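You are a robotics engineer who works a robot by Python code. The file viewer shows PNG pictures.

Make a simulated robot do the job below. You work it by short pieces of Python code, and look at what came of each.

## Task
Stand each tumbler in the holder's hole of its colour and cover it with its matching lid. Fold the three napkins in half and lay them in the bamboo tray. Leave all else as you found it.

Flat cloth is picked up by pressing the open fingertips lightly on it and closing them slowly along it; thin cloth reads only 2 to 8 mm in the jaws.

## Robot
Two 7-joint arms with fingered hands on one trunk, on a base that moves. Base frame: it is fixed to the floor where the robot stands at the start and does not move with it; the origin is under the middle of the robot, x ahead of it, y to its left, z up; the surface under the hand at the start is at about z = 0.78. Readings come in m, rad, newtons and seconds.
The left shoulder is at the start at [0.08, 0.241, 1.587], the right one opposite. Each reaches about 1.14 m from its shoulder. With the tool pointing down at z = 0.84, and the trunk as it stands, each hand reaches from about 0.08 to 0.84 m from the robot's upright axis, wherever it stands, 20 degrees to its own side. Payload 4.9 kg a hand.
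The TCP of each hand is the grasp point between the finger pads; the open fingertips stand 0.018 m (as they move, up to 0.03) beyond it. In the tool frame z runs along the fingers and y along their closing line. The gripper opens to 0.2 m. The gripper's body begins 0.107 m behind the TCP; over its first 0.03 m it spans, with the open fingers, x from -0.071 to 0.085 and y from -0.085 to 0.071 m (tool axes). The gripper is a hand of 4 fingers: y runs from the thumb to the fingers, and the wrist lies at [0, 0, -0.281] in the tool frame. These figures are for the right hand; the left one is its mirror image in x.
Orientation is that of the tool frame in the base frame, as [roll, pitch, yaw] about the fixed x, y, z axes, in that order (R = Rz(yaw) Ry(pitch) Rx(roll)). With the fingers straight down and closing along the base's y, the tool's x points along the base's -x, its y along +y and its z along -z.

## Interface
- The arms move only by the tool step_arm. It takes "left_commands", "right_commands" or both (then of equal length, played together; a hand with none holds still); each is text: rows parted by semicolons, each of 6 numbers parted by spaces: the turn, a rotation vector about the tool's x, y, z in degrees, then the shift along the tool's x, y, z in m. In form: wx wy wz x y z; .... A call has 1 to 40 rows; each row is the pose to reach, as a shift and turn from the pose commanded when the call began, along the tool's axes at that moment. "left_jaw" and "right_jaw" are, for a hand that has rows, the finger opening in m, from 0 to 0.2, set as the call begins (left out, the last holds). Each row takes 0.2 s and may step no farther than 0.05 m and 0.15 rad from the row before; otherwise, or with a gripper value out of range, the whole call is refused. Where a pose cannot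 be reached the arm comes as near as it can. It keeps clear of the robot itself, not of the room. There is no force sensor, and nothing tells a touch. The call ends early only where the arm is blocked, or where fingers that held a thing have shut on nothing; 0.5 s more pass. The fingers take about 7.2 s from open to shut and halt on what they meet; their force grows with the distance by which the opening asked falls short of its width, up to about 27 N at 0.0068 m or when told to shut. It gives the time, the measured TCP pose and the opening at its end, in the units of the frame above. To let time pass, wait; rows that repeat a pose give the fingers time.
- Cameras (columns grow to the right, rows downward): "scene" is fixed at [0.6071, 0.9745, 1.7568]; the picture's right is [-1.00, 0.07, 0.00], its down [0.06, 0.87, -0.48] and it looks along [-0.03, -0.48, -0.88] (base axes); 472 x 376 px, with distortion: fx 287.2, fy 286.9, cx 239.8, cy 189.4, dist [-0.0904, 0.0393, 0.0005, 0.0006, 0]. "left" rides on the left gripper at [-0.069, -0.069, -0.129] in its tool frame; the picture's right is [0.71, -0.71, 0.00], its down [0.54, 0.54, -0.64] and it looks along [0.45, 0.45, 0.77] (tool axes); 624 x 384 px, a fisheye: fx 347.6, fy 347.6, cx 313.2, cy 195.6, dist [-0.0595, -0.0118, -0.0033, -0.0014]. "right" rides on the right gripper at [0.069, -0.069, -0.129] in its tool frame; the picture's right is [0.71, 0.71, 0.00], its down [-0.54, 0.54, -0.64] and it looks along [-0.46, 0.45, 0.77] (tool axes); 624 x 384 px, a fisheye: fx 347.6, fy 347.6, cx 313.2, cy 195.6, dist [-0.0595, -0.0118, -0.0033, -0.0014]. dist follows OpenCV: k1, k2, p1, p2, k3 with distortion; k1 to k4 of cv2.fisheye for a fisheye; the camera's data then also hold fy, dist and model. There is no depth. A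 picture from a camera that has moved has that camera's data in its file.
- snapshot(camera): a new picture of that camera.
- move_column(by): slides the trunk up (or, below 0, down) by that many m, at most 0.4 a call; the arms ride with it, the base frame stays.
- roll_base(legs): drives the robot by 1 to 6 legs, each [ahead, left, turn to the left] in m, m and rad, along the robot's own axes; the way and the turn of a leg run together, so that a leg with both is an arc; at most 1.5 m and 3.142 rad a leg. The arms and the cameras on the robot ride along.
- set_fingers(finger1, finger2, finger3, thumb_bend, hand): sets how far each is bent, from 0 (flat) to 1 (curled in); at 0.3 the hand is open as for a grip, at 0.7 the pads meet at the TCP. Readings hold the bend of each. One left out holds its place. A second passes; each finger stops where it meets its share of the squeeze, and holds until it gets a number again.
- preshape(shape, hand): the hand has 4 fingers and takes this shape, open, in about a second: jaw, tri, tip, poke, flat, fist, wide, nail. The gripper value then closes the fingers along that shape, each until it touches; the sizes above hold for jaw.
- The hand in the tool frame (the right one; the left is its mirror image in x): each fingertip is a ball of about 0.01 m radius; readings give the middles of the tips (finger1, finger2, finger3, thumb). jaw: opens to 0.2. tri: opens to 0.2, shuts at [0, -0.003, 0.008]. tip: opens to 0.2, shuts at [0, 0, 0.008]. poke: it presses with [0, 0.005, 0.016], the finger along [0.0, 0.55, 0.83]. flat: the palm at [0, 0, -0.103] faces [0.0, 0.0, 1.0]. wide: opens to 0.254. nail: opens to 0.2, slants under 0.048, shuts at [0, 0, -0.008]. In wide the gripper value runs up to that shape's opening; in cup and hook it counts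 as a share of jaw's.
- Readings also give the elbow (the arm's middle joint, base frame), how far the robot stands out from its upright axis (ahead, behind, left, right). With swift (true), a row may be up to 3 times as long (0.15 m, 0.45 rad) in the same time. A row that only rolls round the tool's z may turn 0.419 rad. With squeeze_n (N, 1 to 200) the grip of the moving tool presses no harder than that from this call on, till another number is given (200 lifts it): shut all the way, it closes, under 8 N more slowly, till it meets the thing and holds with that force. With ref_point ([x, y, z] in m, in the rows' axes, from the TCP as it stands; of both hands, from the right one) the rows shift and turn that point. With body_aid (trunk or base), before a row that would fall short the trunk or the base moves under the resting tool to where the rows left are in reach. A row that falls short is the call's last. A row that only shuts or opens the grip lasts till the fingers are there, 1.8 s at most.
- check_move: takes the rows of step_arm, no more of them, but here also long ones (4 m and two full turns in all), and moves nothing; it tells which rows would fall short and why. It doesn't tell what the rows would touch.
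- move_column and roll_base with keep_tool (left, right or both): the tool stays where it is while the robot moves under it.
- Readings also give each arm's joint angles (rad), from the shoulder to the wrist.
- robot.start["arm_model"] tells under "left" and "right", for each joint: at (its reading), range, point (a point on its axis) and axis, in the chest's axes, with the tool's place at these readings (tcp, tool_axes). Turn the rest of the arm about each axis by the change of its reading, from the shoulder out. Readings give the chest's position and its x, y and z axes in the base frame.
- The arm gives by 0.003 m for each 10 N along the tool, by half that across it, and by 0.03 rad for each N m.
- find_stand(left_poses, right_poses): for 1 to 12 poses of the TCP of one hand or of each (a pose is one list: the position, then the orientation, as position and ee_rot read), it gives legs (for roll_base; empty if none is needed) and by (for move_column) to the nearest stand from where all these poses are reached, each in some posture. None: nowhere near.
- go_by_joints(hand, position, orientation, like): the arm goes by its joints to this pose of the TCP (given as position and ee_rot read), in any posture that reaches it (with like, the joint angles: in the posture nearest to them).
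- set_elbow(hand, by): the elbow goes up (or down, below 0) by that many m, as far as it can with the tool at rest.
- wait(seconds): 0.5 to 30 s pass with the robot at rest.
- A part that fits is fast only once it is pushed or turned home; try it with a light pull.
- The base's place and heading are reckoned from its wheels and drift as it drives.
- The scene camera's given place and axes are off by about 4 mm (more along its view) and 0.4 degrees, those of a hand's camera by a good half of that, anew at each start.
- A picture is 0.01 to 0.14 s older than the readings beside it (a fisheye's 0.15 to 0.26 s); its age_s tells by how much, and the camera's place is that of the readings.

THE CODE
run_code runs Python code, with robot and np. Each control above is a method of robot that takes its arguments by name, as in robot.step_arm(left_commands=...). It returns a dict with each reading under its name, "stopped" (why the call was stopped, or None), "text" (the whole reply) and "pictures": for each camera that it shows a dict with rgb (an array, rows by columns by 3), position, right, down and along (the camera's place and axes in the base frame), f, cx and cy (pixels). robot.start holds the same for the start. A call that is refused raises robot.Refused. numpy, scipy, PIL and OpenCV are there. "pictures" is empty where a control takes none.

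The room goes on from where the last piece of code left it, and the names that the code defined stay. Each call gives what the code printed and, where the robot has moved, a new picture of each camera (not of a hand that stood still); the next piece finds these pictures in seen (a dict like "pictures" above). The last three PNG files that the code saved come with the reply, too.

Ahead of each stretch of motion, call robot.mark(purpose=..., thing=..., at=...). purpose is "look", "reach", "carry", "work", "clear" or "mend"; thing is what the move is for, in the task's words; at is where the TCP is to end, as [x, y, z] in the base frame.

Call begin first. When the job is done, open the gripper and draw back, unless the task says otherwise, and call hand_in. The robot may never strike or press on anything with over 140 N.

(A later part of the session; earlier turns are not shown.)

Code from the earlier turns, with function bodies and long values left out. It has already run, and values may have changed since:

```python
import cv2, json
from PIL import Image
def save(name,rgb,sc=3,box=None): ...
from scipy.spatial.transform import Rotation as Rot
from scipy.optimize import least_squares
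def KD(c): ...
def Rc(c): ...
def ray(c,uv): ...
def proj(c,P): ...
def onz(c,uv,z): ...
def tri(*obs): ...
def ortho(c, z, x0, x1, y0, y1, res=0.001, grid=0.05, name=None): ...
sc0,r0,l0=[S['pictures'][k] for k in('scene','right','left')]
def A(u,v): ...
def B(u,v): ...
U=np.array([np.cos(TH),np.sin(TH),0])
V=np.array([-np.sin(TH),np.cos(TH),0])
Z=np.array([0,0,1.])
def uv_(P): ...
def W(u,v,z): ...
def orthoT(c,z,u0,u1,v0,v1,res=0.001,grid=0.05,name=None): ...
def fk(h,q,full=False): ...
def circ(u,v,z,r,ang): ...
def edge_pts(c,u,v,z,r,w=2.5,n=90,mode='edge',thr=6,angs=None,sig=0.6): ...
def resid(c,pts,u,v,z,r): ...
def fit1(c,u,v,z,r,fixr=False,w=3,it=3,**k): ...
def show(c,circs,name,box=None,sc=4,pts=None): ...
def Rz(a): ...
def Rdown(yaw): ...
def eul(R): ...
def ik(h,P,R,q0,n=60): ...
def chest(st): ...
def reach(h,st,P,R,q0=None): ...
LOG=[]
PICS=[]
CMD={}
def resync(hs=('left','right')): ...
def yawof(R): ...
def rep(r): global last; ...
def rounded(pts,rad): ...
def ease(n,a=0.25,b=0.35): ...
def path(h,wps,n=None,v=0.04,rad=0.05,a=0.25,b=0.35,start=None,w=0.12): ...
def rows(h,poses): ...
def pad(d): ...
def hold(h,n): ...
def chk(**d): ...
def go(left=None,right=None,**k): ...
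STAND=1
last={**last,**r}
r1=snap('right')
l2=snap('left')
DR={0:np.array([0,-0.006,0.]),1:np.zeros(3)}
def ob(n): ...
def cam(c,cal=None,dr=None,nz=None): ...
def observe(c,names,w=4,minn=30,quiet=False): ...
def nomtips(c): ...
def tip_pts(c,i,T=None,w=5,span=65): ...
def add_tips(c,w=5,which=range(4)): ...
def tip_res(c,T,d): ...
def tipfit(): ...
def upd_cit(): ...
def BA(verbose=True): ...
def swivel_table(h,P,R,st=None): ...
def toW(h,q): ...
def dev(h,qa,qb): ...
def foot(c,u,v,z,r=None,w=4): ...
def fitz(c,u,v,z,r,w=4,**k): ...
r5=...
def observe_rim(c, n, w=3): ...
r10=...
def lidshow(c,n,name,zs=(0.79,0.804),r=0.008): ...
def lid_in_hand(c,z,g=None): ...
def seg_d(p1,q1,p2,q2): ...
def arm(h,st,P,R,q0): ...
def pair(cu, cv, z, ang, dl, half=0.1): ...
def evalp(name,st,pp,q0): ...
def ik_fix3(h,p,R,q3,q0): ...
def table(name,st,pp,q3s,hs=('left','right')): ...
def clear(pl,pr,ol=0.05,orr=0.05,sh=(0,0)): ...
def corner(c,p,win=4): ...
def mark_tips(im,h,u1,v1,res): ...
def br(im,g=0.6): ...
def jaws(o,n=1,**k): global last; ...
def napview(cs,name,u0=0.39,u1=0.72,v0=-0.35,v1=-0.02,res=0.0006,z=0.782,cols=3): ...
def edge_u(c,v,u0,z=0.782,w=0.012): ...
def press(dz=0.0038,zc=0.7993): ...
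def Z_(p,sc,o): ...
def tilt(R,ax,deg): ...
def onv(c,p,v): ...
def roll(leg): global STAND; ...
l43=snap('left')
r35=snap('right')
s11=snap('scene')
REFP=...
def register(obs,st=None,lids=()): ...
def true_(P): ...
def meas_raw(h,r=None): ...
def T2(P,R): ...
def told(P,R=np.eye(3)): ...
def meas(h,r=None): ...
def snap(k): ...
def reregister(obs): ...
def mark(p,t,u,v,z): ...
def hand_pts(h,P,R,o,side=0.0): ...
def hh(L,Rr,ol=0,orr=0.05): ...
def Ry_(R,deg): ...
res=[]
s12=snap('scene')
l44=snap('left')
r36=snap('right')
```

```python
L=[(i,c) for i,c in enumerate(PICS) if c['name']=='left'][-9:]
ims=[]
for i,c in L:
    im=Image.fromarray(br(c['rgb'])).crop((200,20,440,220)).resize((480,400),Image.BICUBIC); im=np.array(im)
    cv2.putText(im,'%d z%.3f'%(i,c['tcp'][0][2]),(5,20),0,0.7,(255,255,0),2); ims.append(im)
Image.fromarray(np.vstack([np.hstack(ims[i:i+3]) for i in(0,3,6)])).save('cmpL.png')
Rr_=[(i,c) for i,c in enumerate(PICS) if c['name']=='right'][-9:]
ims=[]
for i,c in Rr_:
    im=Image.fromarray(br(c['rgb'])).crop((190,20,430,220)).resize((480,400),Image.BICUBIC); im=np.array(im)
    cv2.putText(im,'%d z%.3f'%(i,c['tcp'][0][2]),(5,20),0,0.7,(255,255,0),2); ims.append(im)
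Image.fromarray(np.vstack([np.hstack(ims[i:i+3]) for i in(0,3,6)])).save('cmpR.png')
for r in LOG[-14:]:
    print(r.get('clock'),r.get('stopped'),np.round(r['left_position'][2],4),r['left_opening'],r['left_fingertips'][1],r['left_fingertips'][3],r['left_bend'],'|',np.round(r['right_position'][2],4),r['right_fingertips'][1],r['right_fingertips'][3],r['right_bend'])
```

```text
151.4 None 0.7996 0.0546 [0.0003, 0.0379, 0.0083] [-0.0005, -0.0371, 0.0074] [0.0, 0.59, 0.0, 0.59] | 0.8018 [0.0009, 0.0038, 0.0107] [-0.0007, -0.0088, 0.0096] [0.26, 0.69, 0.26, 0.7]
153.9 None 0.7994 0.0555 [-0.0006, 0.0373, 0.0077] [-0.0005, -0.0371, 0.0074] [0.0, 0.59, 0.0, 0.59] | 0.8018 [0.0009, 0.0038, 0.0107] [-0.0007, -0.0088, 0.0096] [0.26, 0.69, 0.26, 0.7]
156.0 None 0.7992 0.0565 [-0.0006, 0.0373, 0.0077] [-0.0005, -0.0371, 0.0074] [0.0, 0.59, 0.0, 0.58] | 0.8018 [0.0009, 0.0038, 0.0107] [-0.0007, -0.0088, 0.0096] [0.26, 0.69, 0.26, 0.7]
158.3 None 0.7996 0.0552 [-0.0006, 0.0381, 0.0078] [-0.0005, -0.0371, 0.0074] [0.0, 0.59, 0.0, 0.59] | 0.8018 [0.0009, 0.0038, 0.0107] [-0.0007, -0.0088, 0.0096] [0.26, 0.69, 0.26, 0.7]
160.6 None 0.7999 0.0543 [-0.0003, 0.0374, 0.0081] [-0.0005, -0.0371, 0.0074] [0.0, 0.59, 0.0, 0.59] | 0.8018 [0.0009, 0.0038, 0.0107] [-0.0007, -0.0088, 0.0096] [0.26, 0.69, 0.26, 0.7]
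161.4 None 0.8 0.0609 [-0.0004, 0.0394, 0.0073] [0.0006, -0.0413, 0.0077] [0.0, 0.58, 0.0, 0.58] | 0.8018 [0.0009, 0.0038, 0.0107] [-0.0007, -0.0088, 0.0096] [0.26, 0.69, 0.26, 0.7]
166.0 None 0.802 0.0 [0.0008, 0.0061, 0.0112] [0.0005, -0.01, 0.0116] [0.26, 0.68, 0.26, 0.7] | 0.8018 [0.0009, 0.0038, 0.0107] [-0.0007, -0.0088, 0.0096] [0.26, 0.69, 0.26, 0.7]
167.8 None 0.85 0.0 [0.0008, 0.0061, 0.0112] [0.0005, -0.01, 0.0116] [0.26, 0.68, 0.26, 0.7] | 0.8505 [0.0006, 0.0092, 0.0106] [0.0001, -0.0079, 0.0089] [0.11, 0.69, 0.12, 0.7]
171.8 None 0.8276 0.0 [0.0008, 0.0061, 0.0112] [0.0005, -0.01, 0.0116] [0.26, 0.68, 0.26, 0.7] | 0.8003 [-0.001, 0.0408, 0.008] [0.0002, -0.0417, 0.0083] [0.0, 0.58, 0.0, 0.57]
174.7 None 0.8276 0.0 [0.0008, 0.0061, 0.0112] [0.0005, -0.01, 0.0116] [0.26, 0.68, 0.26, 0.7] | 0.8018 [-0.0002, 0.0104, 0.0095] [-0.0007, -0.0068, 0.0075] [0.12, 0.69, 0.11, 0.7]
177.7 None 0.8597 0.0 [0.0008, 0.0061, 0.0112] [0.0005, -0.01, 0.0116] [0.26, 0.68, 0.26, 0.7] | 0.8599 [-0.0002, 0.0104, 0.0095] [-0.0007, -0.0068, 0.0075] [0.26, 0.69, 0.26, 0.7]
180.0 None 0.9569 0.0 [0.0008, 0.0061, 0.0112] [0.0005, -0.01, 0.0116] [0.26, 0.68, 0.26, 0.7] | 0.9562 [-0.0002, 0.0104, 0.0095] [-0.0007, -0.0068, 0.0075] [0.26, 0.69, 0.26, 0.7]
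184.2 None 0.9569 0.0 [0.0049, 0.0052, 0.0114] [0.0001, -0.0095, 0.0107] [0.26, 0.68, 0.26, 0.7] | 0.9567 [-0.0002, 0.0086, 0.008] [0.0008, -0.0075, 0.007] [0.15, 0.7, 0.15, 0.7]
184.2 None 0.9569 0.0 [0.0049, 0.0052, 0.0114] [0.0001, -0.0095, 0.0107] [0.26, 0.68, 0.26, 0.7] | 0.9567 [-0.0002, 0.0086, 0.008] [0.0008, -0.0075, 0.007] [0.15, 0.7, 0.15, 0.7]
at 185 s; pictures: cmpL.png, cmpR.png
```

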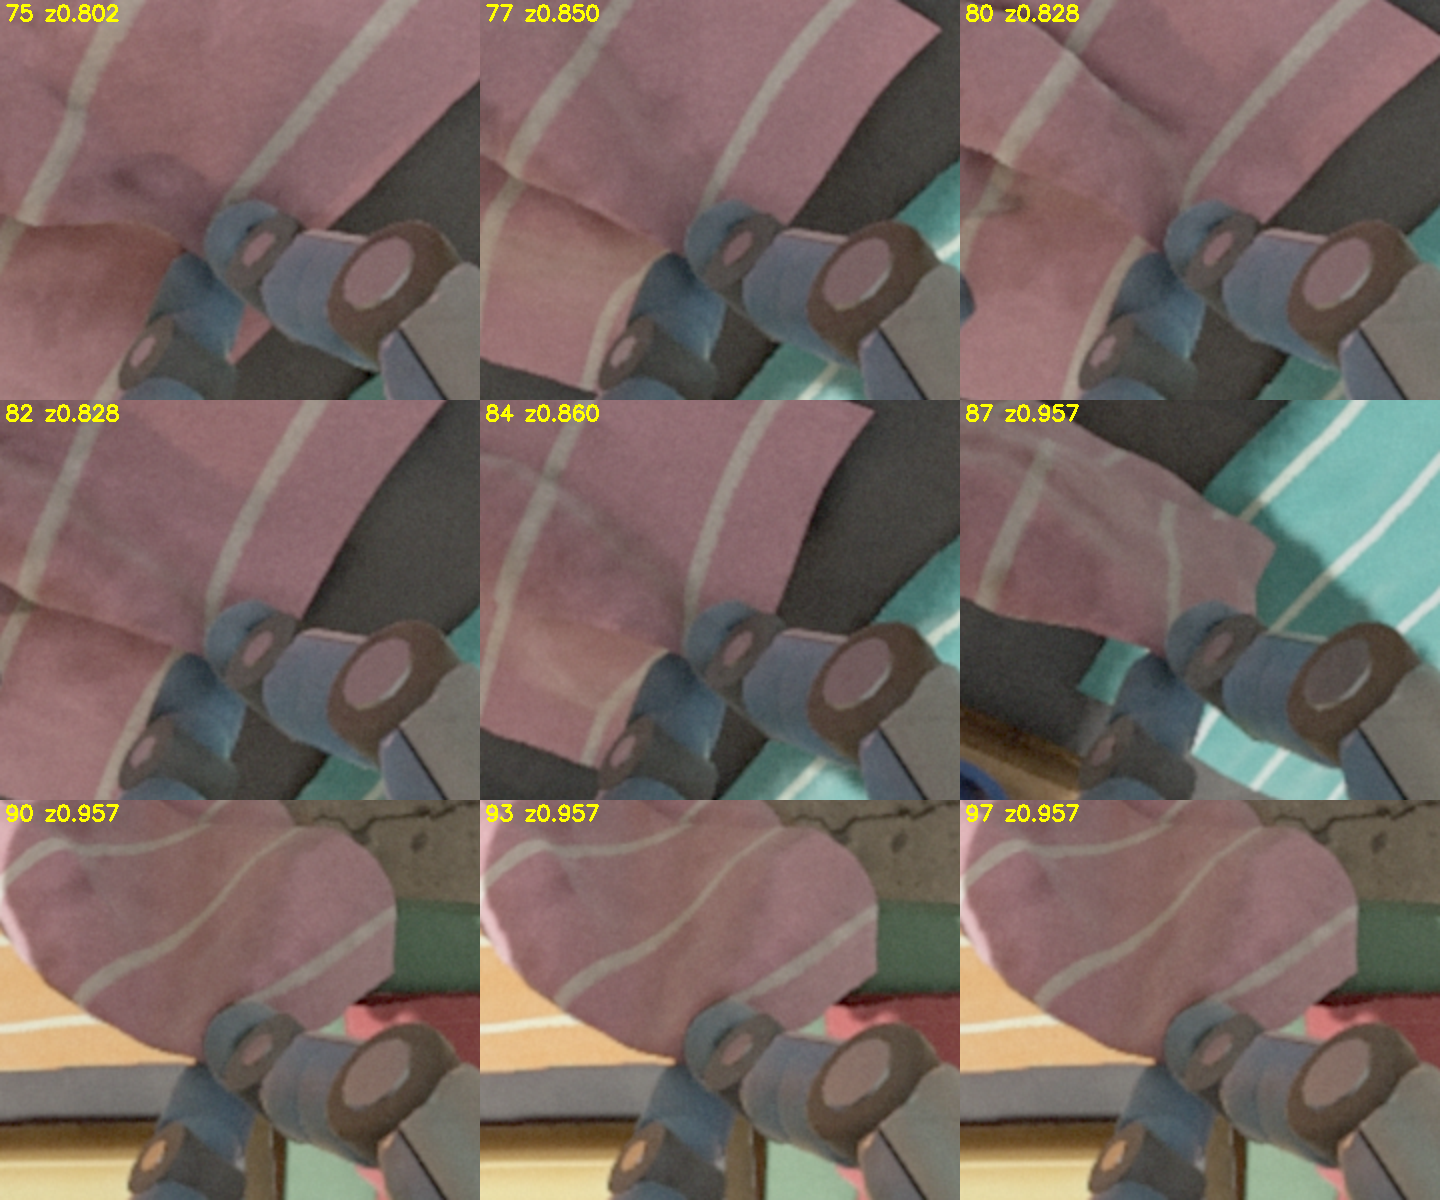

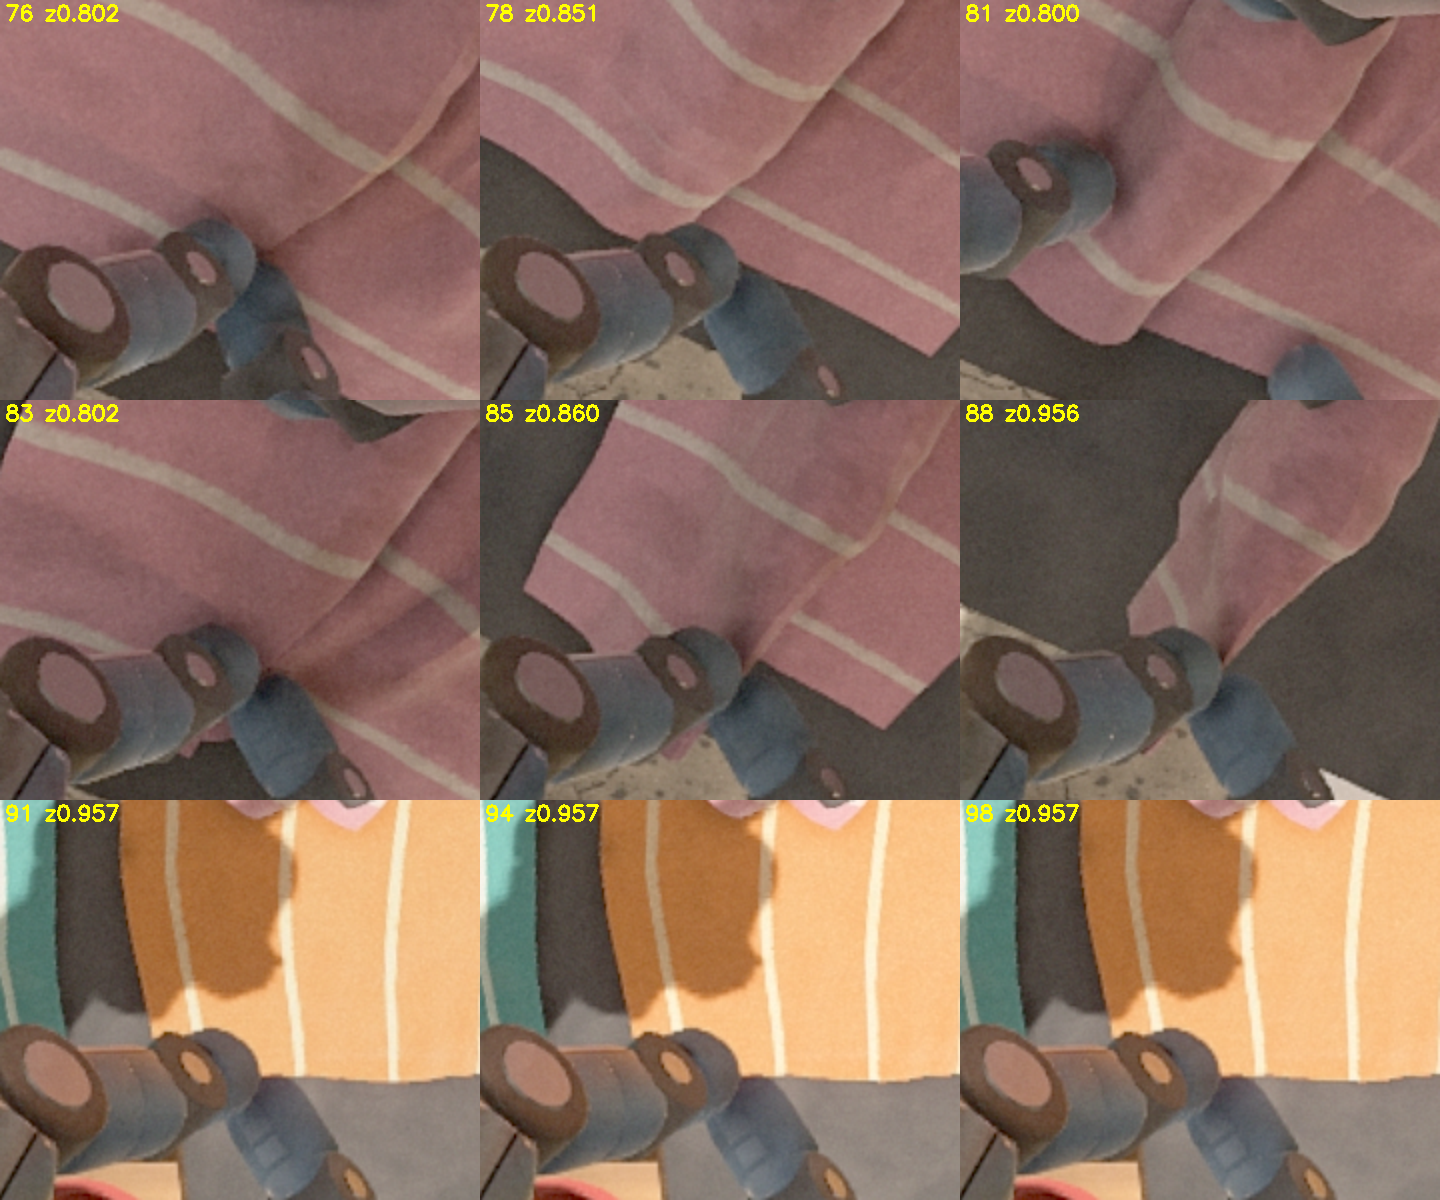

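```python
E=np.array([0.534,0.306]); 
def cfg(A,zl,dl,dr,tl,tr,back=0.026,zr=0.81):
    a=np.radians(A); d=np.array([np.cos(a),np.sin(a)]); hz=np.sqrt(0.2126**2-(zl-0.008-0.807)**2)
    l=E-hz*d; r=E-back*d
    return (W(*l,zl),Ry_(Rdown(A+dl),tl)),(W(*r,zr),Ry_(Rdown(A+dr),tr))
for zl in(0.895,0.88):
  for dl in(15,20,25,30):
    print(zl,dl,[ '%d/%d:%.3f'%(dr,tr,hh(*cfg(-44,zl,dl,dr,0,tr))) for dr in(10,15,20) for tr in(0,4,8)])
Lc,Rc_=cfg(-44,0.895,20,15,0,8); print(uv_(Lc[0]),uv_(Rc_[0]))
X,rr=hand_pts('right',*Rc_,0.05,0); print('lowest',(X[:,2]-rr).min(), uv_(Rc_[0]+Rc_[1]@np.array([0.146,0,-0.013])),uv_(Rc_[0]+Rc_[1]@np.array([-0.146,0,-0.013])))
```

```text
0.895 15 ['10/0:0.009', '10/4:0.013', '10/8:0.013', '15/0:0.009', '15/4:0.018', '15/8:0.018', '20/0:0.009', '20/4:0.018', '20/8:0.023']
0.895 20 ['10/0:0.012', '10/4:0.022', '10/8:0.022', '15/0:0.012', '15/4:0.023', '15/8:0.027', '20/0:0.012', '20/4:0.023', '20/8:0.031']
0.895 25 ['10/0:0.006', '10/4:0.020', '10/8:0.027', '15/0:0.006', '15/4:0.021', '15/8:0.032', '20/0:0.006', '20/4:0.021', '20/8:0.030']
0.895 30 ['10/0:0.001', '10/4:0.015', '10/8:0.026', '15/0:0.001', '15/4:0.016', '15/8:0.030', '20/0:0.001', '20/4:0.016', '20/8:0.030']
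0.88 15 ['10/0:0.013', '10/4:0.014', '10/8:0.014', '15/0:0.018', '15/4:0.020', '15/8:0.020', '20/0:0.018', '20/4:0.025', '20/8:0.025']
0.88 20 ['10/0:0.017', '10/4:0.023', '10/8:0.023', '15/0:0.017', '15/4:0.028', '15/8:0.028', '20/0:0.017', '20/4:0.030', '20/8:0.034']
0.88 25 ['10/0:0.011', '10/4:0.025', '10/8:0.022', '15/0:0.011', '15/4:0.025', '15/8:0.028', '20/0:0.011', '20/4:0.025', '20/8:0.033']
0.88 30 ['10/0:0.006', '10/4:0.020', '10/8:0.022', '15/0:0.006', '15/4:0.020', '15/8:0.027', '20/0:0.006', '20/4:0.020', '20/8:0.033']
[0.3923 0.4428 0.895 ] [0.5153 0.3241 0.81  ]
lowest 0.7905542121534709 [0.3904 0.3933 0.8432] [0.6433 0.2531 0.8026]
at 185 s; pictures: none, as the robot has not moved
```

```python
Lc,Rc_=cfg(-44,0.885,20,17,0,4); print(uv_(Lc[0]),uv_(Rc_[0]),hh(Lc,Rc_))
lu,lv,lz=uv_(Lc[0])
pl=path('left',[((0.396,0.427,0.925),-37),((lu,lv,lz),Lc[1])],n=10,rad=0.03)
pr=path('right',[((0.615,0.275,0.968),-42),((0.60,0.25,0.94),Ry_(Rdown(-29),2)),((0.542,0.298,0.858),Rc_[1])],n=17,rad=0.03,b=0.3)
pp=pad({'l':pl,'r':pr})
for a_,b_ in zip(pp['l'],pp['r']):
    X,rr=hand_pts('right',*b_,0.05,0); u=X@U; v=X@V
    tt=min((np.hypot(np.maximum(np.hypot(u-0.763,v-vv)-0.04,0),np.maximum(X[:,2]-0.913,0))-rr).min() for vv in(-0.081,0.014,0.109,0.203))
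    print(np.round(uv_(a_[0]),3),round(yawof(a_[1])),np.round(uv_(b_[0]),3),round(yawof(b_[1])),'hh %.3f tumb %.3f'%(hh(a_,b_),tt),'L %.3f'%np.linalg.norm(a_[0]-0.008*Z-W(*E,0.807)))
chk(left=pl,right=pr)
for t in np.linspace(0,1,6): print(round(hh(Lc,(pr[-1][0]*(1-t)+Rc_[0]*t,Rc_[1])),3),end=' ')
```

```text
[0.3896 0.4454 0.885 ] [0.5153 0.3241 0.81  ] 0.028687526696231522
[0.405 0.401 0.955] -46 [0.574 0.299 0.958] -47 hh 0.024 tumb 0.064 L 0.213
[0.404 0.406 0.95 ] -45 [0.578 0.296 0.959] -46 hh 0.020 tumb 0.061 L 0.212
[0.401 0.413 0.94 ] -42 [0.586 0.292 0.961] -45 hh 0.014 tumb 0.058 L 0.212
[0.398 0.421 0.931] -39 [0.596 0.285 0.963] -44 hh 0.005 tumb 0.055 L 0.212
[0.396 0.427 0.921] -36 [0.607 0.275 0.963] -42 hh -0.001 tumb 0.052 L 0.212
[0.394 0.433 0.91 ] -32 [0.608 0.263 0.955] -36 hh 0.010 tumb 0.041 L 0.212
[0.392 0.439 0.899] -29 [0.601 0.257 0.943] -31 hh 0.035 tumb 0.027 L 0.212
[0.391 0.443 0.891] -26 [0.593 0.257 0.93 ] -29 hh 0.048 tumb 0.013 L 0.212
[0.39  0.445 0.887] -25 [0.585 0.262 0.919] -29 hh 0.045 tumb 0.004 L 0.212
[0.39  0.445 0.885] -24 [0.577 0.269 0.908] -28 hh 0.041 tumb 0.005 L 0.213
[0.39  0.445 0.885] -24 [0.569 0.275 0.896] -28 hh 0.038 tumb 0.013 L 0.213
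[0.39  0.445 0.885] -24 [0.561 0.282 0.885] -28 hh 0.038 tumb 0.021 L 0.213
[0.39  0.445 0.885] -24 [0.554 0.288 0.875] -27 hh 0.038 tumb 0.028 L 0.213
[0.39  0.445 0.885] -24 [0.549 0.292 0.868] -27 hh 0.038 tumb 0.035 L 0.213
[0.39  0.445 0.885] -24 [0.545 0.295 0.862] -27 hh 0.038 tumb 0.039 L 0.213
[0.39  0.445 0.885] -24 [0.543 0.297 0.859] -27 hh 0.039 tumb 0.042 L 0.213
[0.39  0.445 0.885] -24 [0.542 0.298 0.858] -27 hh 0.039 tumb 0.043 L 0.213
check: every row is in reach
left fingertips at the last pose, as now bent (base frame): [[0.371, 0.517, 0.879], [0.253, 0.541, 0.874], [0.143, 0.552, 0.879], [0.255, 0.526, 0.874]]
right fingertips at the last pose, as now bent (base frame): [[0.315, 0.46, 0.868], [0.444, 0.442, 0.849], [0.571, 0.407, 0.85], [0.441, 0.427, 0.85]]
0.039 0.038 0.036 0.034 0.032 0.029
at 185 s; pictures: scene
```

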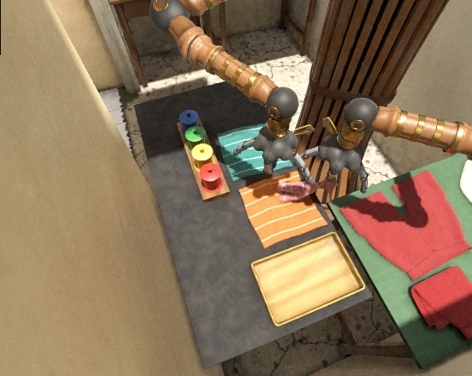

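```python
from scipy.interpolate import PchipInterpolator
from scipy.optimize import minimize
def keys(h,ks,start=None):
    """ks: [(row,u,v,z,yaw,tilt)], smooth, rest at both ends"""
    P0,R0=start or CMD[h]; y0=yawof(R0); t0=np.degrees(Rot.from_matrix(Rdown(y0).T@R0).as_rotvec()[1])
    K=np.array([(0,*uv_(P0),y0,t0)]+[tuple(k) for k in ks],float); K=np.r_[[K[0]],K,[K[-1]]]; K[0,0]-=1; K[-1,0]+=1
    f=PchipInterpolator(K[:,0],K[:,1:]); return [(W(*x[:3]),Ry_(Rdown(x[3]),x[4])) for x in f(np.arange(1,K[-2,0]+1))]
def tumb(h,p,o=0.05,s=0):
    X,rr=hand_pts(h,*p,o,s); u=X@U; v=X@V
    return min((np.hypot(np.maximum(np.hypot(u-0.763,v-vv)-0.04,0),np.maximum(X[:,2]-0.913,0))-rr).min() for vv in(-0.081,0.014,0.109,0.203))
def mk(x):
    pl=keys('left',[(5,0.395,0.429,0.917,x[0],0),(10,lu,lv,lz,-24,0)])
    pr=keys('right',[(5,x[1],x[2],x[3],x[4],0),(10,x[5],x[6],x[7],-27,2),(16,0.542,0.298,0.858,-27,4)]); return pl,pr
def cost(x):
    pl,pr=mk(x); pp=pad({'l':pl,'r':pr}); c=np.array([min(hh(a_,b_),tumb('right',b_)) for a_,b_ in zip(pp['l'],pp['r'])])
    Ps=np.array([CMD['right'][0]]+[p for p,_ in pr]); return 300*np.sum(np.maximum(0.03-c,0)**2)+0.3*np.linalg.norm(np.diff(Ps,axis=0),axis=1).sum()
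sc_=np.array([100,1,1,1,100,1,1,1.]); x0=np.array([-44,0.61,0.27,0.98,-44,0.57,0.28,0.95])
o=minimize(lambda y:cost(y*sc_),x0/sc_,method='Nelder-Mead',options=dict(maxfev=700,initial_simplex=np.r_[[x0/sc_],x0/sc_+np.diag([.04,.015,.015,.015,.04,.015,.015,.015])]))
print(np.round(o.x*sc_,3),o.fun); pl,pr=mk(o.x*sc_); pp=pad({'l':pl,'r':pr})
for a_,b_ in zip(pp['l'],pp['r']): print(np.round(uv_(a_[0]),3),round(yawof(a_[1])),np.round(uv_(b_[0]),3),round(yawof(b_[1])),'hh %.3f tumb %.3f'%(hh(a_,b_),tumb('right',b_)),'L %.3f'%np.linalg.norm(a_[0]-0.008*Z-W(*E,0.807)))
chk(left=pl,right=pr)
```

```text
[-14.423   0.608   0.274   0.98  -76.518   0.57    0.232   0.952] 0.07898772544405921
[0.405 0.402 0.954] -44 [0.576 0.298 0.96 ] -50 hh 0.025 tumb 0.069 L 0.212
[0.403 0.408 0.946] -35 [0.585 0.294 0.965] -57 hh 0.030 tumb 0.080 L 0.212
[0.4   0.416 0.936] -26 [0.595 0.288 0.972] -66 hh 0.034 tumb 0.094 L 0.211
[0.397 0.423 0.926] -18 [0.604 0.281 0.978] -73 hh 0.051 tumb 0.101 L 0.212
[0.395 0.429 0.917] -14 [0.608 0.274 0.98 ] -77 hh 0.062 tumb 0.104 L 0.212
[0.394 0.433 0.909] -15 [0.605 0.266 0.979] -71 hh 0.050 tumb 0.095 L 0.212
[0.392 0.438 0.901] -18 [0.597 0.255 0.974] -59 hh 0.030 tumb 0.078 L 0.212
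[0.391 0.442 0.893] -21 [0.587 0.244 0.968] -44 hh 0.033 tumb 0.064 L 0.212
[0.39  0.444 0.887] -23 [0.578 0.236 0.96 ] -32 hh 0.030 tumb 0.055 L 0.212
[0.39  0.445 0.885] -24 [0.57  0.232 0.952] -27 hh 0.039 tumb 0.045 L 0.213
[0.39  0.445 0.885] -24 [0.564 0.237 0.94 ] -27 hh 0.039 tumb 0.037 L 0.213
[0.39  0.445 0.885] -24 [0.558 0.249 0.921] -27 hh 0.036 tumb 0.028 L 0.213
[0.39  0.445 0.885] -24 [0.552 0.265 0.899] -27 hh 0.031 tumb 0.029 L 0.213
[0.39  0.445 0.885] -24 [0.547 0.281 0.879] -27 hh 0.034 tumb 0.035 L 0.213
[0.39  0.445 0.885] -24 [0.543 0.293 0.864] -27 hh 0.037 tumb 0.040 L 0.213
[0.39  0.445 0.885] -24 [0.542 0.298 0.858] -27 hh 0.039 tumb 0.043 L 0.213
check: every row is in reach
left fingertips at the last pose, as now bent (base frame): [[0.371, 0.517, 0.879], [0.253, 0.541, 0.874], [0.143, 0.552, 0.879], [0.255, 0.526, 0.874]]
right fingertips at the last pose, as now bent (base frame): [[0.315, 0.46, 0.868], [0.444, 0.442, 0.849], [0.571, 0.407, 0.85], [0.441, 0.427, 0.85]]
at 185 s; pictures: scene
```

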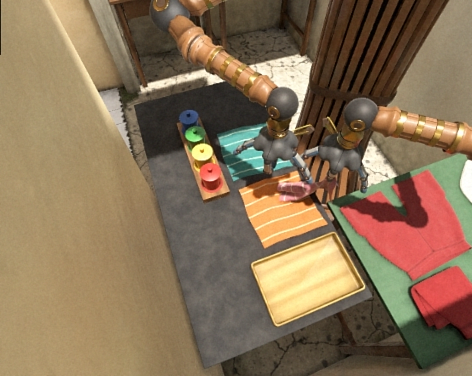

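```python
def mk(x):
    pl=keys('left',[(5,0.395,0.429,0.917,x[0],0),(10,lu,lv,lz,-24,0)])
    pr=keys('right',[(5,x[1],x[2],x[3],x[4],0),(10,x[5],x[6],x[7],-27,2),(17,0.542,0.298,0.858,-27,4)]); return pl,pr
bnd=[(-.40,-.30),(0.57,0.66),(0.24,0.32),(0.95,1.02),(-.47,-.36),(0.54,0.62),(0.24,0.30),(0.93,0.99)]
x0=np.array([-35,0.63,0.275,0.98,-44,0.575,0.255,0.96])
o=minimize(lambda y:cost(y*sc_),x0/sc_,method='Nelder-Mead',bounds=bnd,options=dict(maxfev=600,initial_simplex=np.r_[[x0/sc_],x0/sc_+np.diag([.03,.015,.015,.015,.03,.015,.015,.015])]))
print(np.round(o.x*sc_,3),o.fun); pl,pr=mk(o.x*sc_); pp=pad({'l':pl,'r':pr})
for a_,b_ in zip(pp['l'],pp['r']): print(np.round(uv_(a_[0]),3),round(yawof(a_[1])),np.round(uv_(b_[0]),3),round(yawof(b_[1])),'hh %.3f tumb %.3f'%(hh(a_,b_),tumb('right',b_)))
r_=robot.check_move(left_commands=rows('left',pp['l']),right_commands=rows('right',pp['r'])); print(r_['text'][:200])
```

```text
[-39.971   0.64    0.261   0.951 -43.26    0.563   0.24    0.93 ] 0.08286689577881802
[0.405 0.402 0.954] -46 [0.579 0.296 0.957] -47 hh 0.026 tumb 0.060
[0.403 0.408 0.946] -45 [0.596 0.289 0.956] -46 hh 0.030 tumb 0.051
[0.4   0.416 0.936] -44 [0.616 0.279 0.955] -45 hh 0.031 tumb 0.044
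[0.397 0.423 0.926] -42 [0.633 0.269 0.953] -44 hh 0.034 tumb 0.041
[0.395 0.429 0.917] -40 [0.64  0.261 0.951] -43 hh 0.037 tumb 0.040
[0.394 0.433 0.909] -37 [0.633 0.256 0.949] -41 hh 0.030 tumb 0.037
[0.392 0.438 0.901] -33 [0.616 0.25  0.945] -37 hh 0.029 tumb 0.033
[0.391 0.442 0.893] -29 [0.594 0.245 0.941] -32 hh 0.047 tumb 0.030
[0.39  0.444 0.887] -25 [0.574 0.241 0.936] -29 hh 0.042 tumb 0.030
[0.39  0.445 0.885] -24 [0.563 0.24  0.93 ] -27 hh 0.041 tumb 0.031
[0.39  0.445 0.885] -24 [0.558 0.243 0.922] -27 hh 0.040 tumb 0.030
[0.39  0.445 0.885] -24 [0.554 0.252 0.91 ] -27 hh 0.036 tumb 0.029
[0.39  0.445 0.885] -24 [0.55  0.263 0.896] -27 hh 0.034 tumb 0.031
[0.39  0.445 0.885] -24 [0.546 0.275 0.882] -27 hh 0.034 tumb 0.034
[0.39  0.445 0.885] -24 [0.544 0.287 0.87 ] -27 hh 0.036 tumb 0.038
[0.39  0.445 0.885] -24 [0.543 0.295 0.861] -27 hh 0.038 tumb 0.041
[0.39  0.445 0.885] -24 [0.542 0.298 0.858] -27 hh 0.039 tumb 0.043
every row is in reach
left fingertips at the last pose, as now bent (base frame): [[0.371, 0.517, 0.879], [0.253, 0.541, 0.874], [0.143, 0.552, 0.879], [0.255, 0.526, 0.874]]
right fingertips at the l
at 185 s; pictures: scene
```

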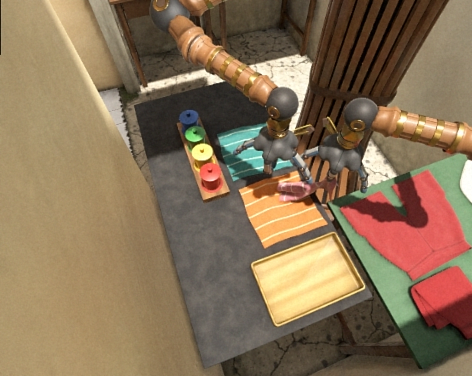

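```python
mark('mend','pink napkin',0.515,0.324,0.81)
r=go(left=pl,right=pr,right_jaw=0.06)
print(last['left_fingertips'],last['left_bend'],last['right_fingertips'],last['right_bend'])
s13=snap('scene'); l45=snap('left'); r37=snap('right')
save('s.png',s13['rgb'],6,(220,110,380,250)); save('l.png',br(l45['rgb'],0.75),2); save('r.png',br(r37['rgb'],0.8),2)
```

```text
t 189.1 stopped: None | base [0.071, 0.0987, 1.276] chest z 1.481
  left [0.3896 0.4454 0.8852] err [ 0.  -0.1  0.2] yaw -24.0 z-ax [-0.003  0.002 -1.   ] open 0.0 elbow [0.05 0.65 1.25] q [0.394, 1.049, -1.916, 1.871, 0.963, -1.44, 1.752]
  right [0.542  0.2981 0.8568] err [-0.   0.1 -1.2] yaw -27.0 z-ax [-0.054  0.034 -0.998] open 0.0609 elbow [ 0.73 -0.08  1.28] q [1.288, 1.162, -2.262, 2.147, 0.852, -1.234, 1.019]
[[-0.1161, 0.0004, 0.0067], [0.0067, 0.0042, 0.0104], [0.1153, 0.0003, 0.0049], [-0.0001, -0.0093, 0.0105]] [0.26, 0.68, 0.26, 0.7] [[0.1458, 0.0002, -0.0135], [0.0002, 0.0402, 0.0083], [-0.1447, 0.0004, -0.0119], [-0.0012, -0.0399, 0.0081]] [0.0, 0.58, 0.0, 0.57]
at 189 s; pictures: scene, right, left, s.png, l.png, r.png
```

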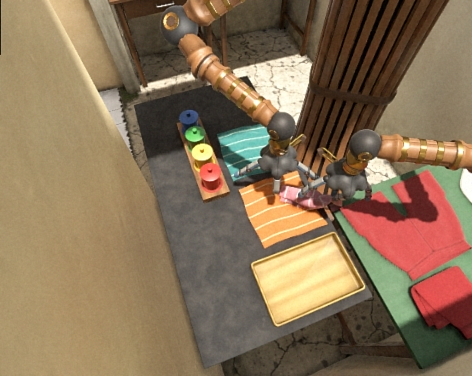

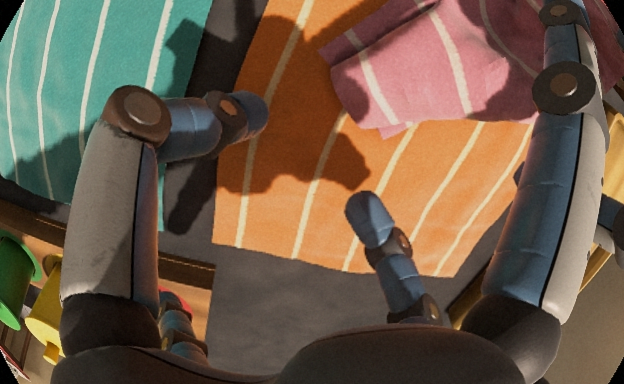

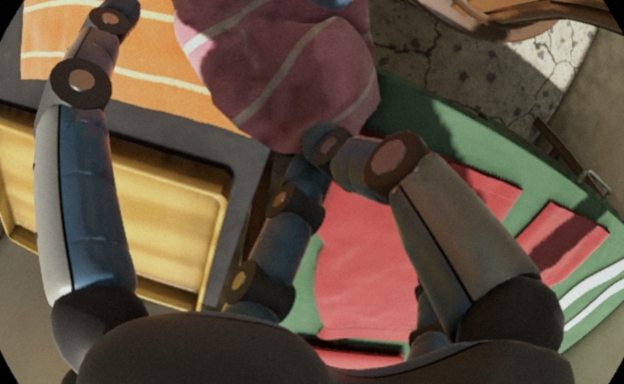

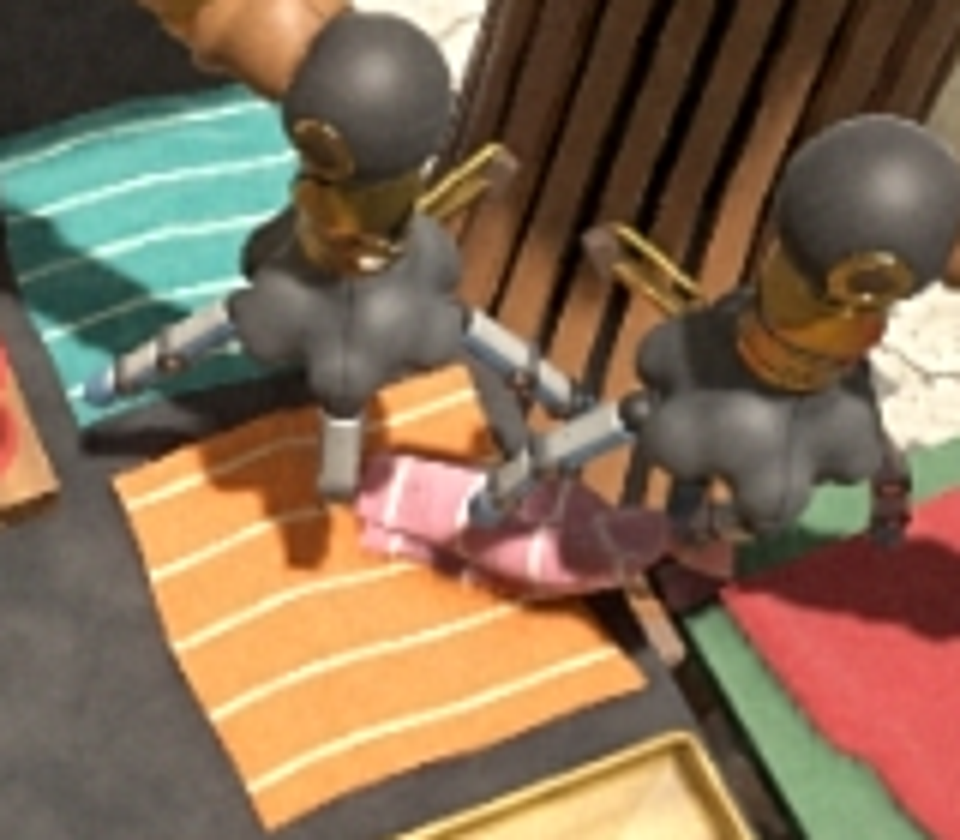

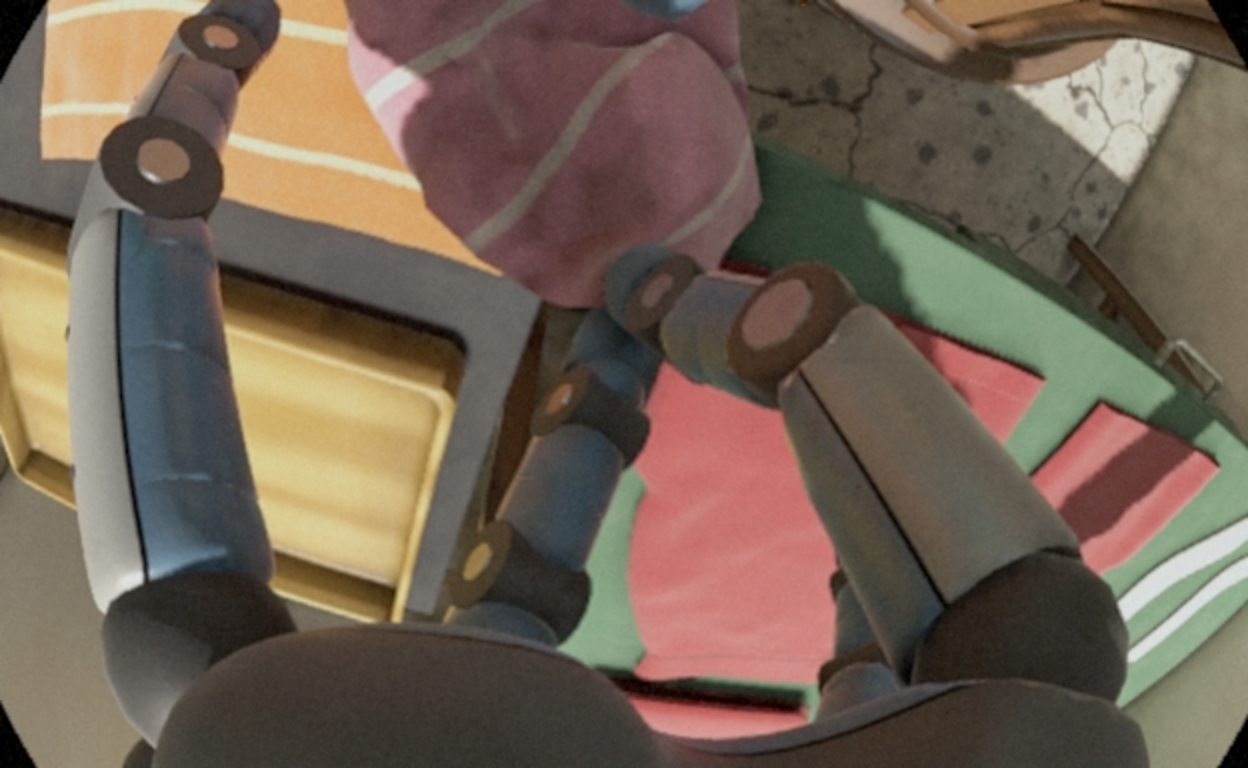

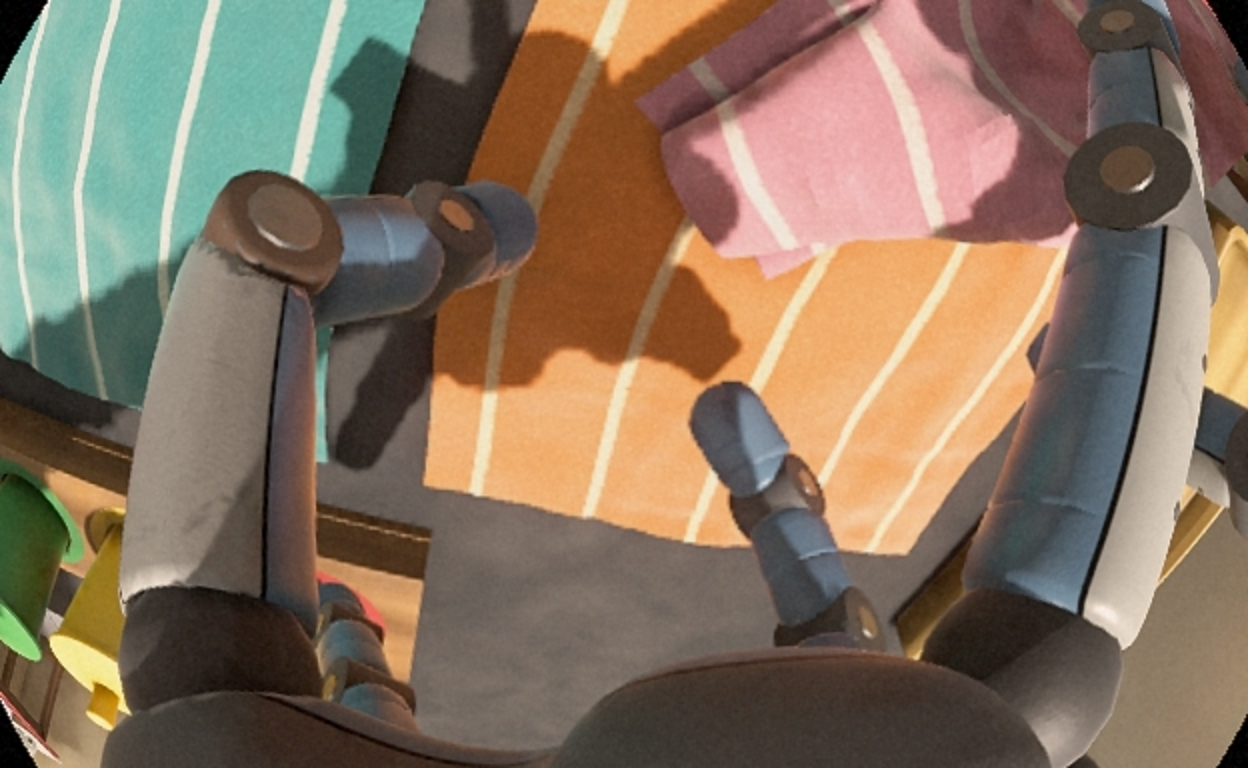

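```python
def avg(k,n=6):
    cs=[snap(k) for _ in range(n)]; c=dict(cs[0]); c['rgb']=np.mean([x['rgb'].astype(float) for x in cs],0).round().astype(np.uint8); del PICS[-n:]; PICS.append(c); return c
s13=avg('scene',8); r37=avg('right',4); l45=avg('left',4)
def zoom(c,box,sc,g=0.8,step=10):
    im=np.array(Image.fromarray(br(c['rgb'],g)).crop(box).resize(((box[2]-box[0])*sc,(box[3]-box[1])*sc),Image.LANCZOS))
    for x in range((box[0]//step+1)*step,box[2],step): X=int((x-box[0]+.5)*sc); cv2.line(im,(X,0),(X,8),(0,255,255),1); cv2.putText(im,str(x),(X-12,20),0,0.4,(0,255,255),1)
    for y in range((box[1]//step+1)*step,box[3],step): Y=int((y-box[1]+.5)*sc); cv2.line(im,(0,Y),(8,Y),(0,255,255),1); cv2.putText(im,str(y),(10,Y+4),0,0.4,(0,255,255),1)
    return im
Image.fromarray(zoom(s13,(268,170,352,222),15)).save('s.png'); Image.fromarray(zoom(r37,(300,0,624,160),4,step=20)).save('r.png')
print(robot.snapshot(camera='scene').get('clock'))
```

```text
None
at 189 s; pictures: s.png, r.png
```

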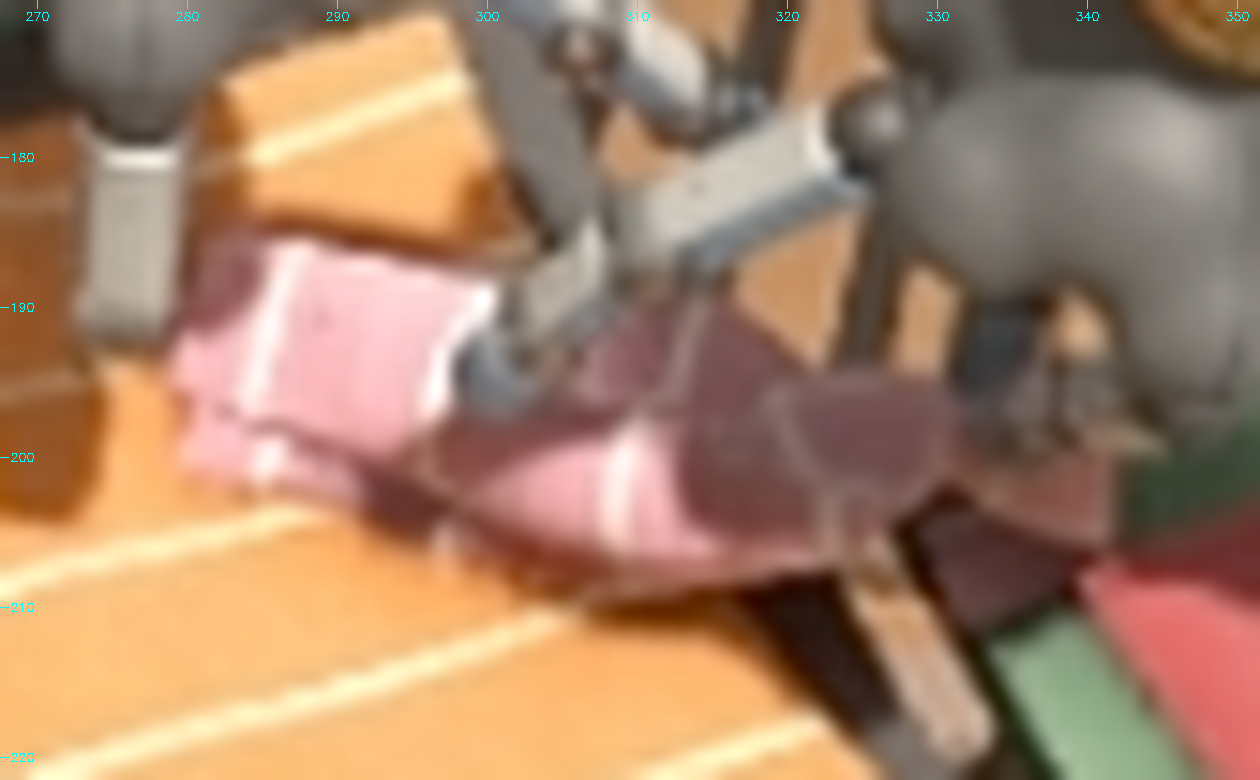

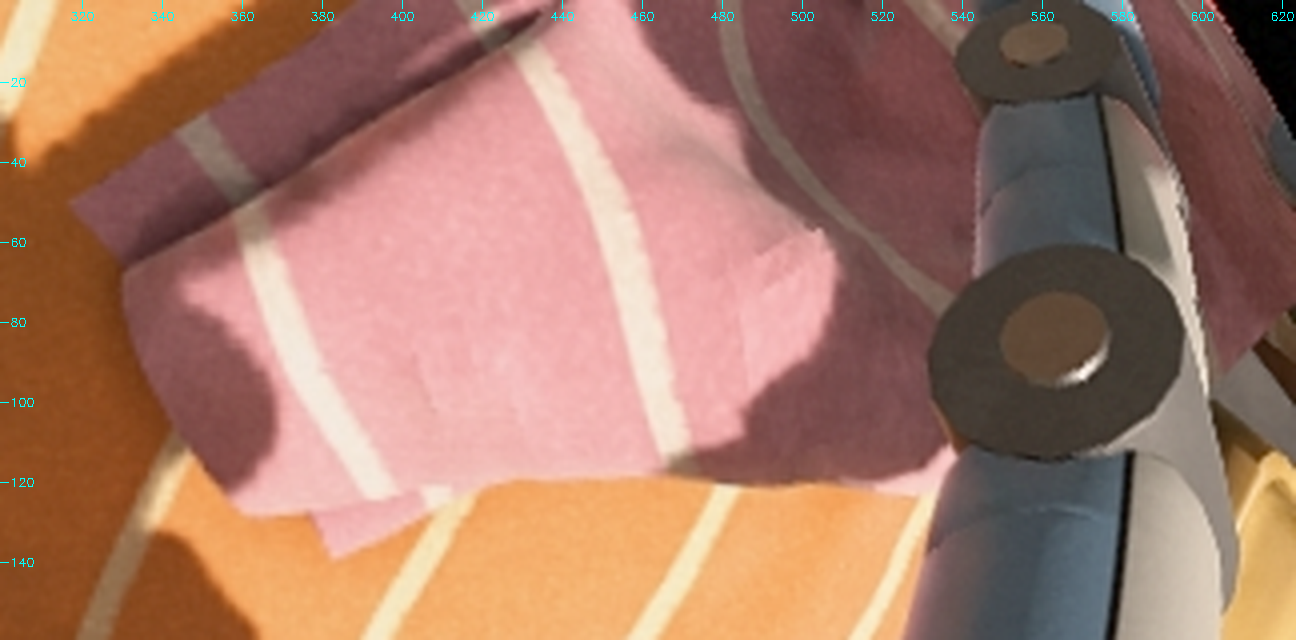

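```python
cs_,cr_,cl_=cam(s13),cam(r37),cam(l45)
for nm,a_,b_ in[('far corner',(382.5,138.5),(279.5,200.7)),('top edge far shoulder',(359,127),(279,194)),('top edge near shoulder',(330,68),(283,185)),('stripe1 far sh',(394,123),(284,197)),('stripe1 near sh',(361,52),(287,185.5)),('stripe2 far',(469,116),(296,200)),('stripe2 near',(430,12),(300,188.5))]:
    P,e=tri((cr_,np.array(a_,float)),(cs_,np.array(b_,float))); print(nm,np.round(uv_(P),4),e)
print('near corner',uv_(onz(cr_,np.array([317,50.]),0.784)),'far corner',uv_(onz(cr_,np.array([382.5,138.5]),0.784)))
print('near foot stripe1 end',uv_(onz(cr_,np.array([347,30.]),0.784)))
for z in(0.80,0.81,0.82): print(z,[np.round(uv_(onz(cr_,np.array(p,float),z))[:2],3) for p in[(330,68),(359,127),(361,52),(374,90),(394,123),(430,12),(455,65),(469,116)]])
```

```text
far corner [0.5446 0.3545 0.7851] [0.5, 0.5]
top edge far shoulder [0.5376 0.3321 0.7948] [0.6, 0.6]
top edge near shoulder [0.5063 0.3016 0.7944] [0.7, 0.7]
stripe1 far sh [0.5264 0.3516 0.7979] [0.5, 0.5]
stripe1 near sh [0.4923 0.3126 0.7988] [3.3, 3.3]
stripe2 far [0.4978 0.3866 0.8176] [0.1, 0.1]
stripe2 near [0.4525 0.3419 0.8006] [2.2, 2.2]
near corner [0.4996 0.2927 0.784 ] far corner [0.5447 0.3554 0.784 ]
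near foot stripe1 end [0.4816 0.3056 0.784 ]
0.8 [array([0.504, 0.301]), array([0.535, 0.331]), array([0.489, 0.314]), array([0.509, 0.33 ]), array([0.525, 0.351]), array([0.451, 0.343]), array([0.475, 0.372]), array([0.502, 0.399])]
0.81 [array([0.502, 0.299]), array([0.531, 0.327]), array([0.488, 0.312]), array([0.506, 0.327]), array([0.522, 0.346]), array([0.451, 0.339]), array([0.474, 0.367]), array([0.5  , 0.392])]
0.82 [array([0.499, 0.297]), array([0.527, 0.324]), array([0.486, 0.309]), array([0.504, 0.323]), array([0.518, 0.342]), array([0.451, 0.335]), array([0.473, 0.361]), array([0.497, 0.385])]
at 189 s; pictures: none, as the robot has not moved
```

```python
Ln=CMD['left']
for yw in(-30,-27,-24,-21):
    print(yw,[round(hh(Ln,(W(0.508,0.331,0.8045),Ry_(Rdown(yw),t)),0,o),3) for t in(0,1,2) for o in(0.066,0.0)])
# which parts come nearest
Rn=(W(0.508,0.331,0.8045),Ry_(Rdown(-27),1))
for sr in(0,0.26):
    A_,ra=hand_pts('left',*Ln,0,0.26); B_,rb=hand_pts('right',*Rn,0.066,sr); D=np.linalg.norm(A_[:,None]-B_[None],axis=2)-ra[:,None]-rb[None]
    i,j=np.unravel_index(D.argmin(),D.shape); print(sr,round(D.min(),3),'left part',np.round(Ln[1].T@(A_[i]-Ln[0]),3),'right part',np.round(Rn[1].T@(B_[j]-Rn[0]),3))
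for dz,dxy,dy in[(0,0,0),(-0.01,0.003,0),(-0.02,0.006,0),(-0.02,0.006,4),(-0.01,0.003,4),(-0.02,0.015,0)]:
    L2=(Ln[0]+dz*Z+dxy*(V-U)/2**.5,Rdown(-24+dy)); print(dz,dxy,dy,round(hh(L2,Rn,0,0.066),3))
```

```text
-30 [np.float64(0.007), np.float64(0.007), np.float64(0.01), np.float64(0.01), np.float64(0.014), np.float64(0.014)]
-27 [np.float64(0.007), np.float64(0.007), np.float64(0.01), np.float64(0.01), np.float64(0.014), np.float64(0.014)]
-24 [np.float64(0.007), np.float64(0.007), np.float64(0.01), np.float64(0.01), np.float64(0.014), np.float64(0.014)]
-21 [np.float64(0.007), np.float64(0.007), np.float64(0.01), np.float64(0.01), np.float64(0.014), np.float64(0.013)]
0 0.01 left part [-0.069 -0.069 -0.129] right part [-0.     0.    -0.205]
0.26 0.01 left part [-0.069 -0.069 -0.129] right part [-0.     0.    -0.205]
0 0 0 0.01
-0.01 0.003 0 0.013
-0.02 0.006 0 0.015
-0.02 0.006 4 0.01
-0.01 0.003 4 0.008
-0.02 0.015 0 0.023
at 189 s; pictures: none, as the robot has not moved
```

```python
pr=keys('right',[(3,0.517,0.322,0.838,-28,2),(7,0.508,0.331,0.8052,-29,1)])
r=go(right=pr,right_jaw=0.068)
print(last['left_fingertips'],last['left_bend'],last['right_fingertips'],last['right_bend'])
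s14=avg('scene',4); r38=avg('right',2)
save('s.png',s14['rgb'],8,(250,140,370,235)); save('r.png',br(r38['rgb'],0.8),2)
```

```text
t 190.9 stopped: None | base [0.071, 0.0987, 1.276] chest z 1.4809
  left [0.3896 0.4451 0.8854] err [ 0.  -0.4  0.4] yaw -24.0 z-ax [-0.003  0.002 -1.   ] open 0.0 elbow [0.05 0.65 1.25] q [0.394, 1.049, -1.915, 1.871, 0.963, -1.44, 1.752]
  right [0.5083 0.3312 0.804 ] err [ 0.3  0.2 -1.2] yaw -28.9 z-ax [-0.017  0.013 -1.   ] open 0.0685 elbow [ 0.71 -0.02  1.23] q [1.166, 1.037, -2.272, 2.021, 0.756, -1.269, 1.121]
[[-0.1161, 0.0004, 0.0067], [0.0067, 0.0042, 0.0104], [0.1153, 0.0003, 0.0049], [-0.0001, -0.0093, 0.0105]] [0.26, 0.68, 0.26, 0.7] [[0.1458, 0.0002, -0.0135], [-0.0006, 0.0434, 0.0079], [-0.1447, 0.0004, -0.0119], [0.0002, -0.0439, 0.0074]] [0.0, 0.56, 0.0, 0.56]
at 191 s; pictures: scene, right, s.png, r.png
```

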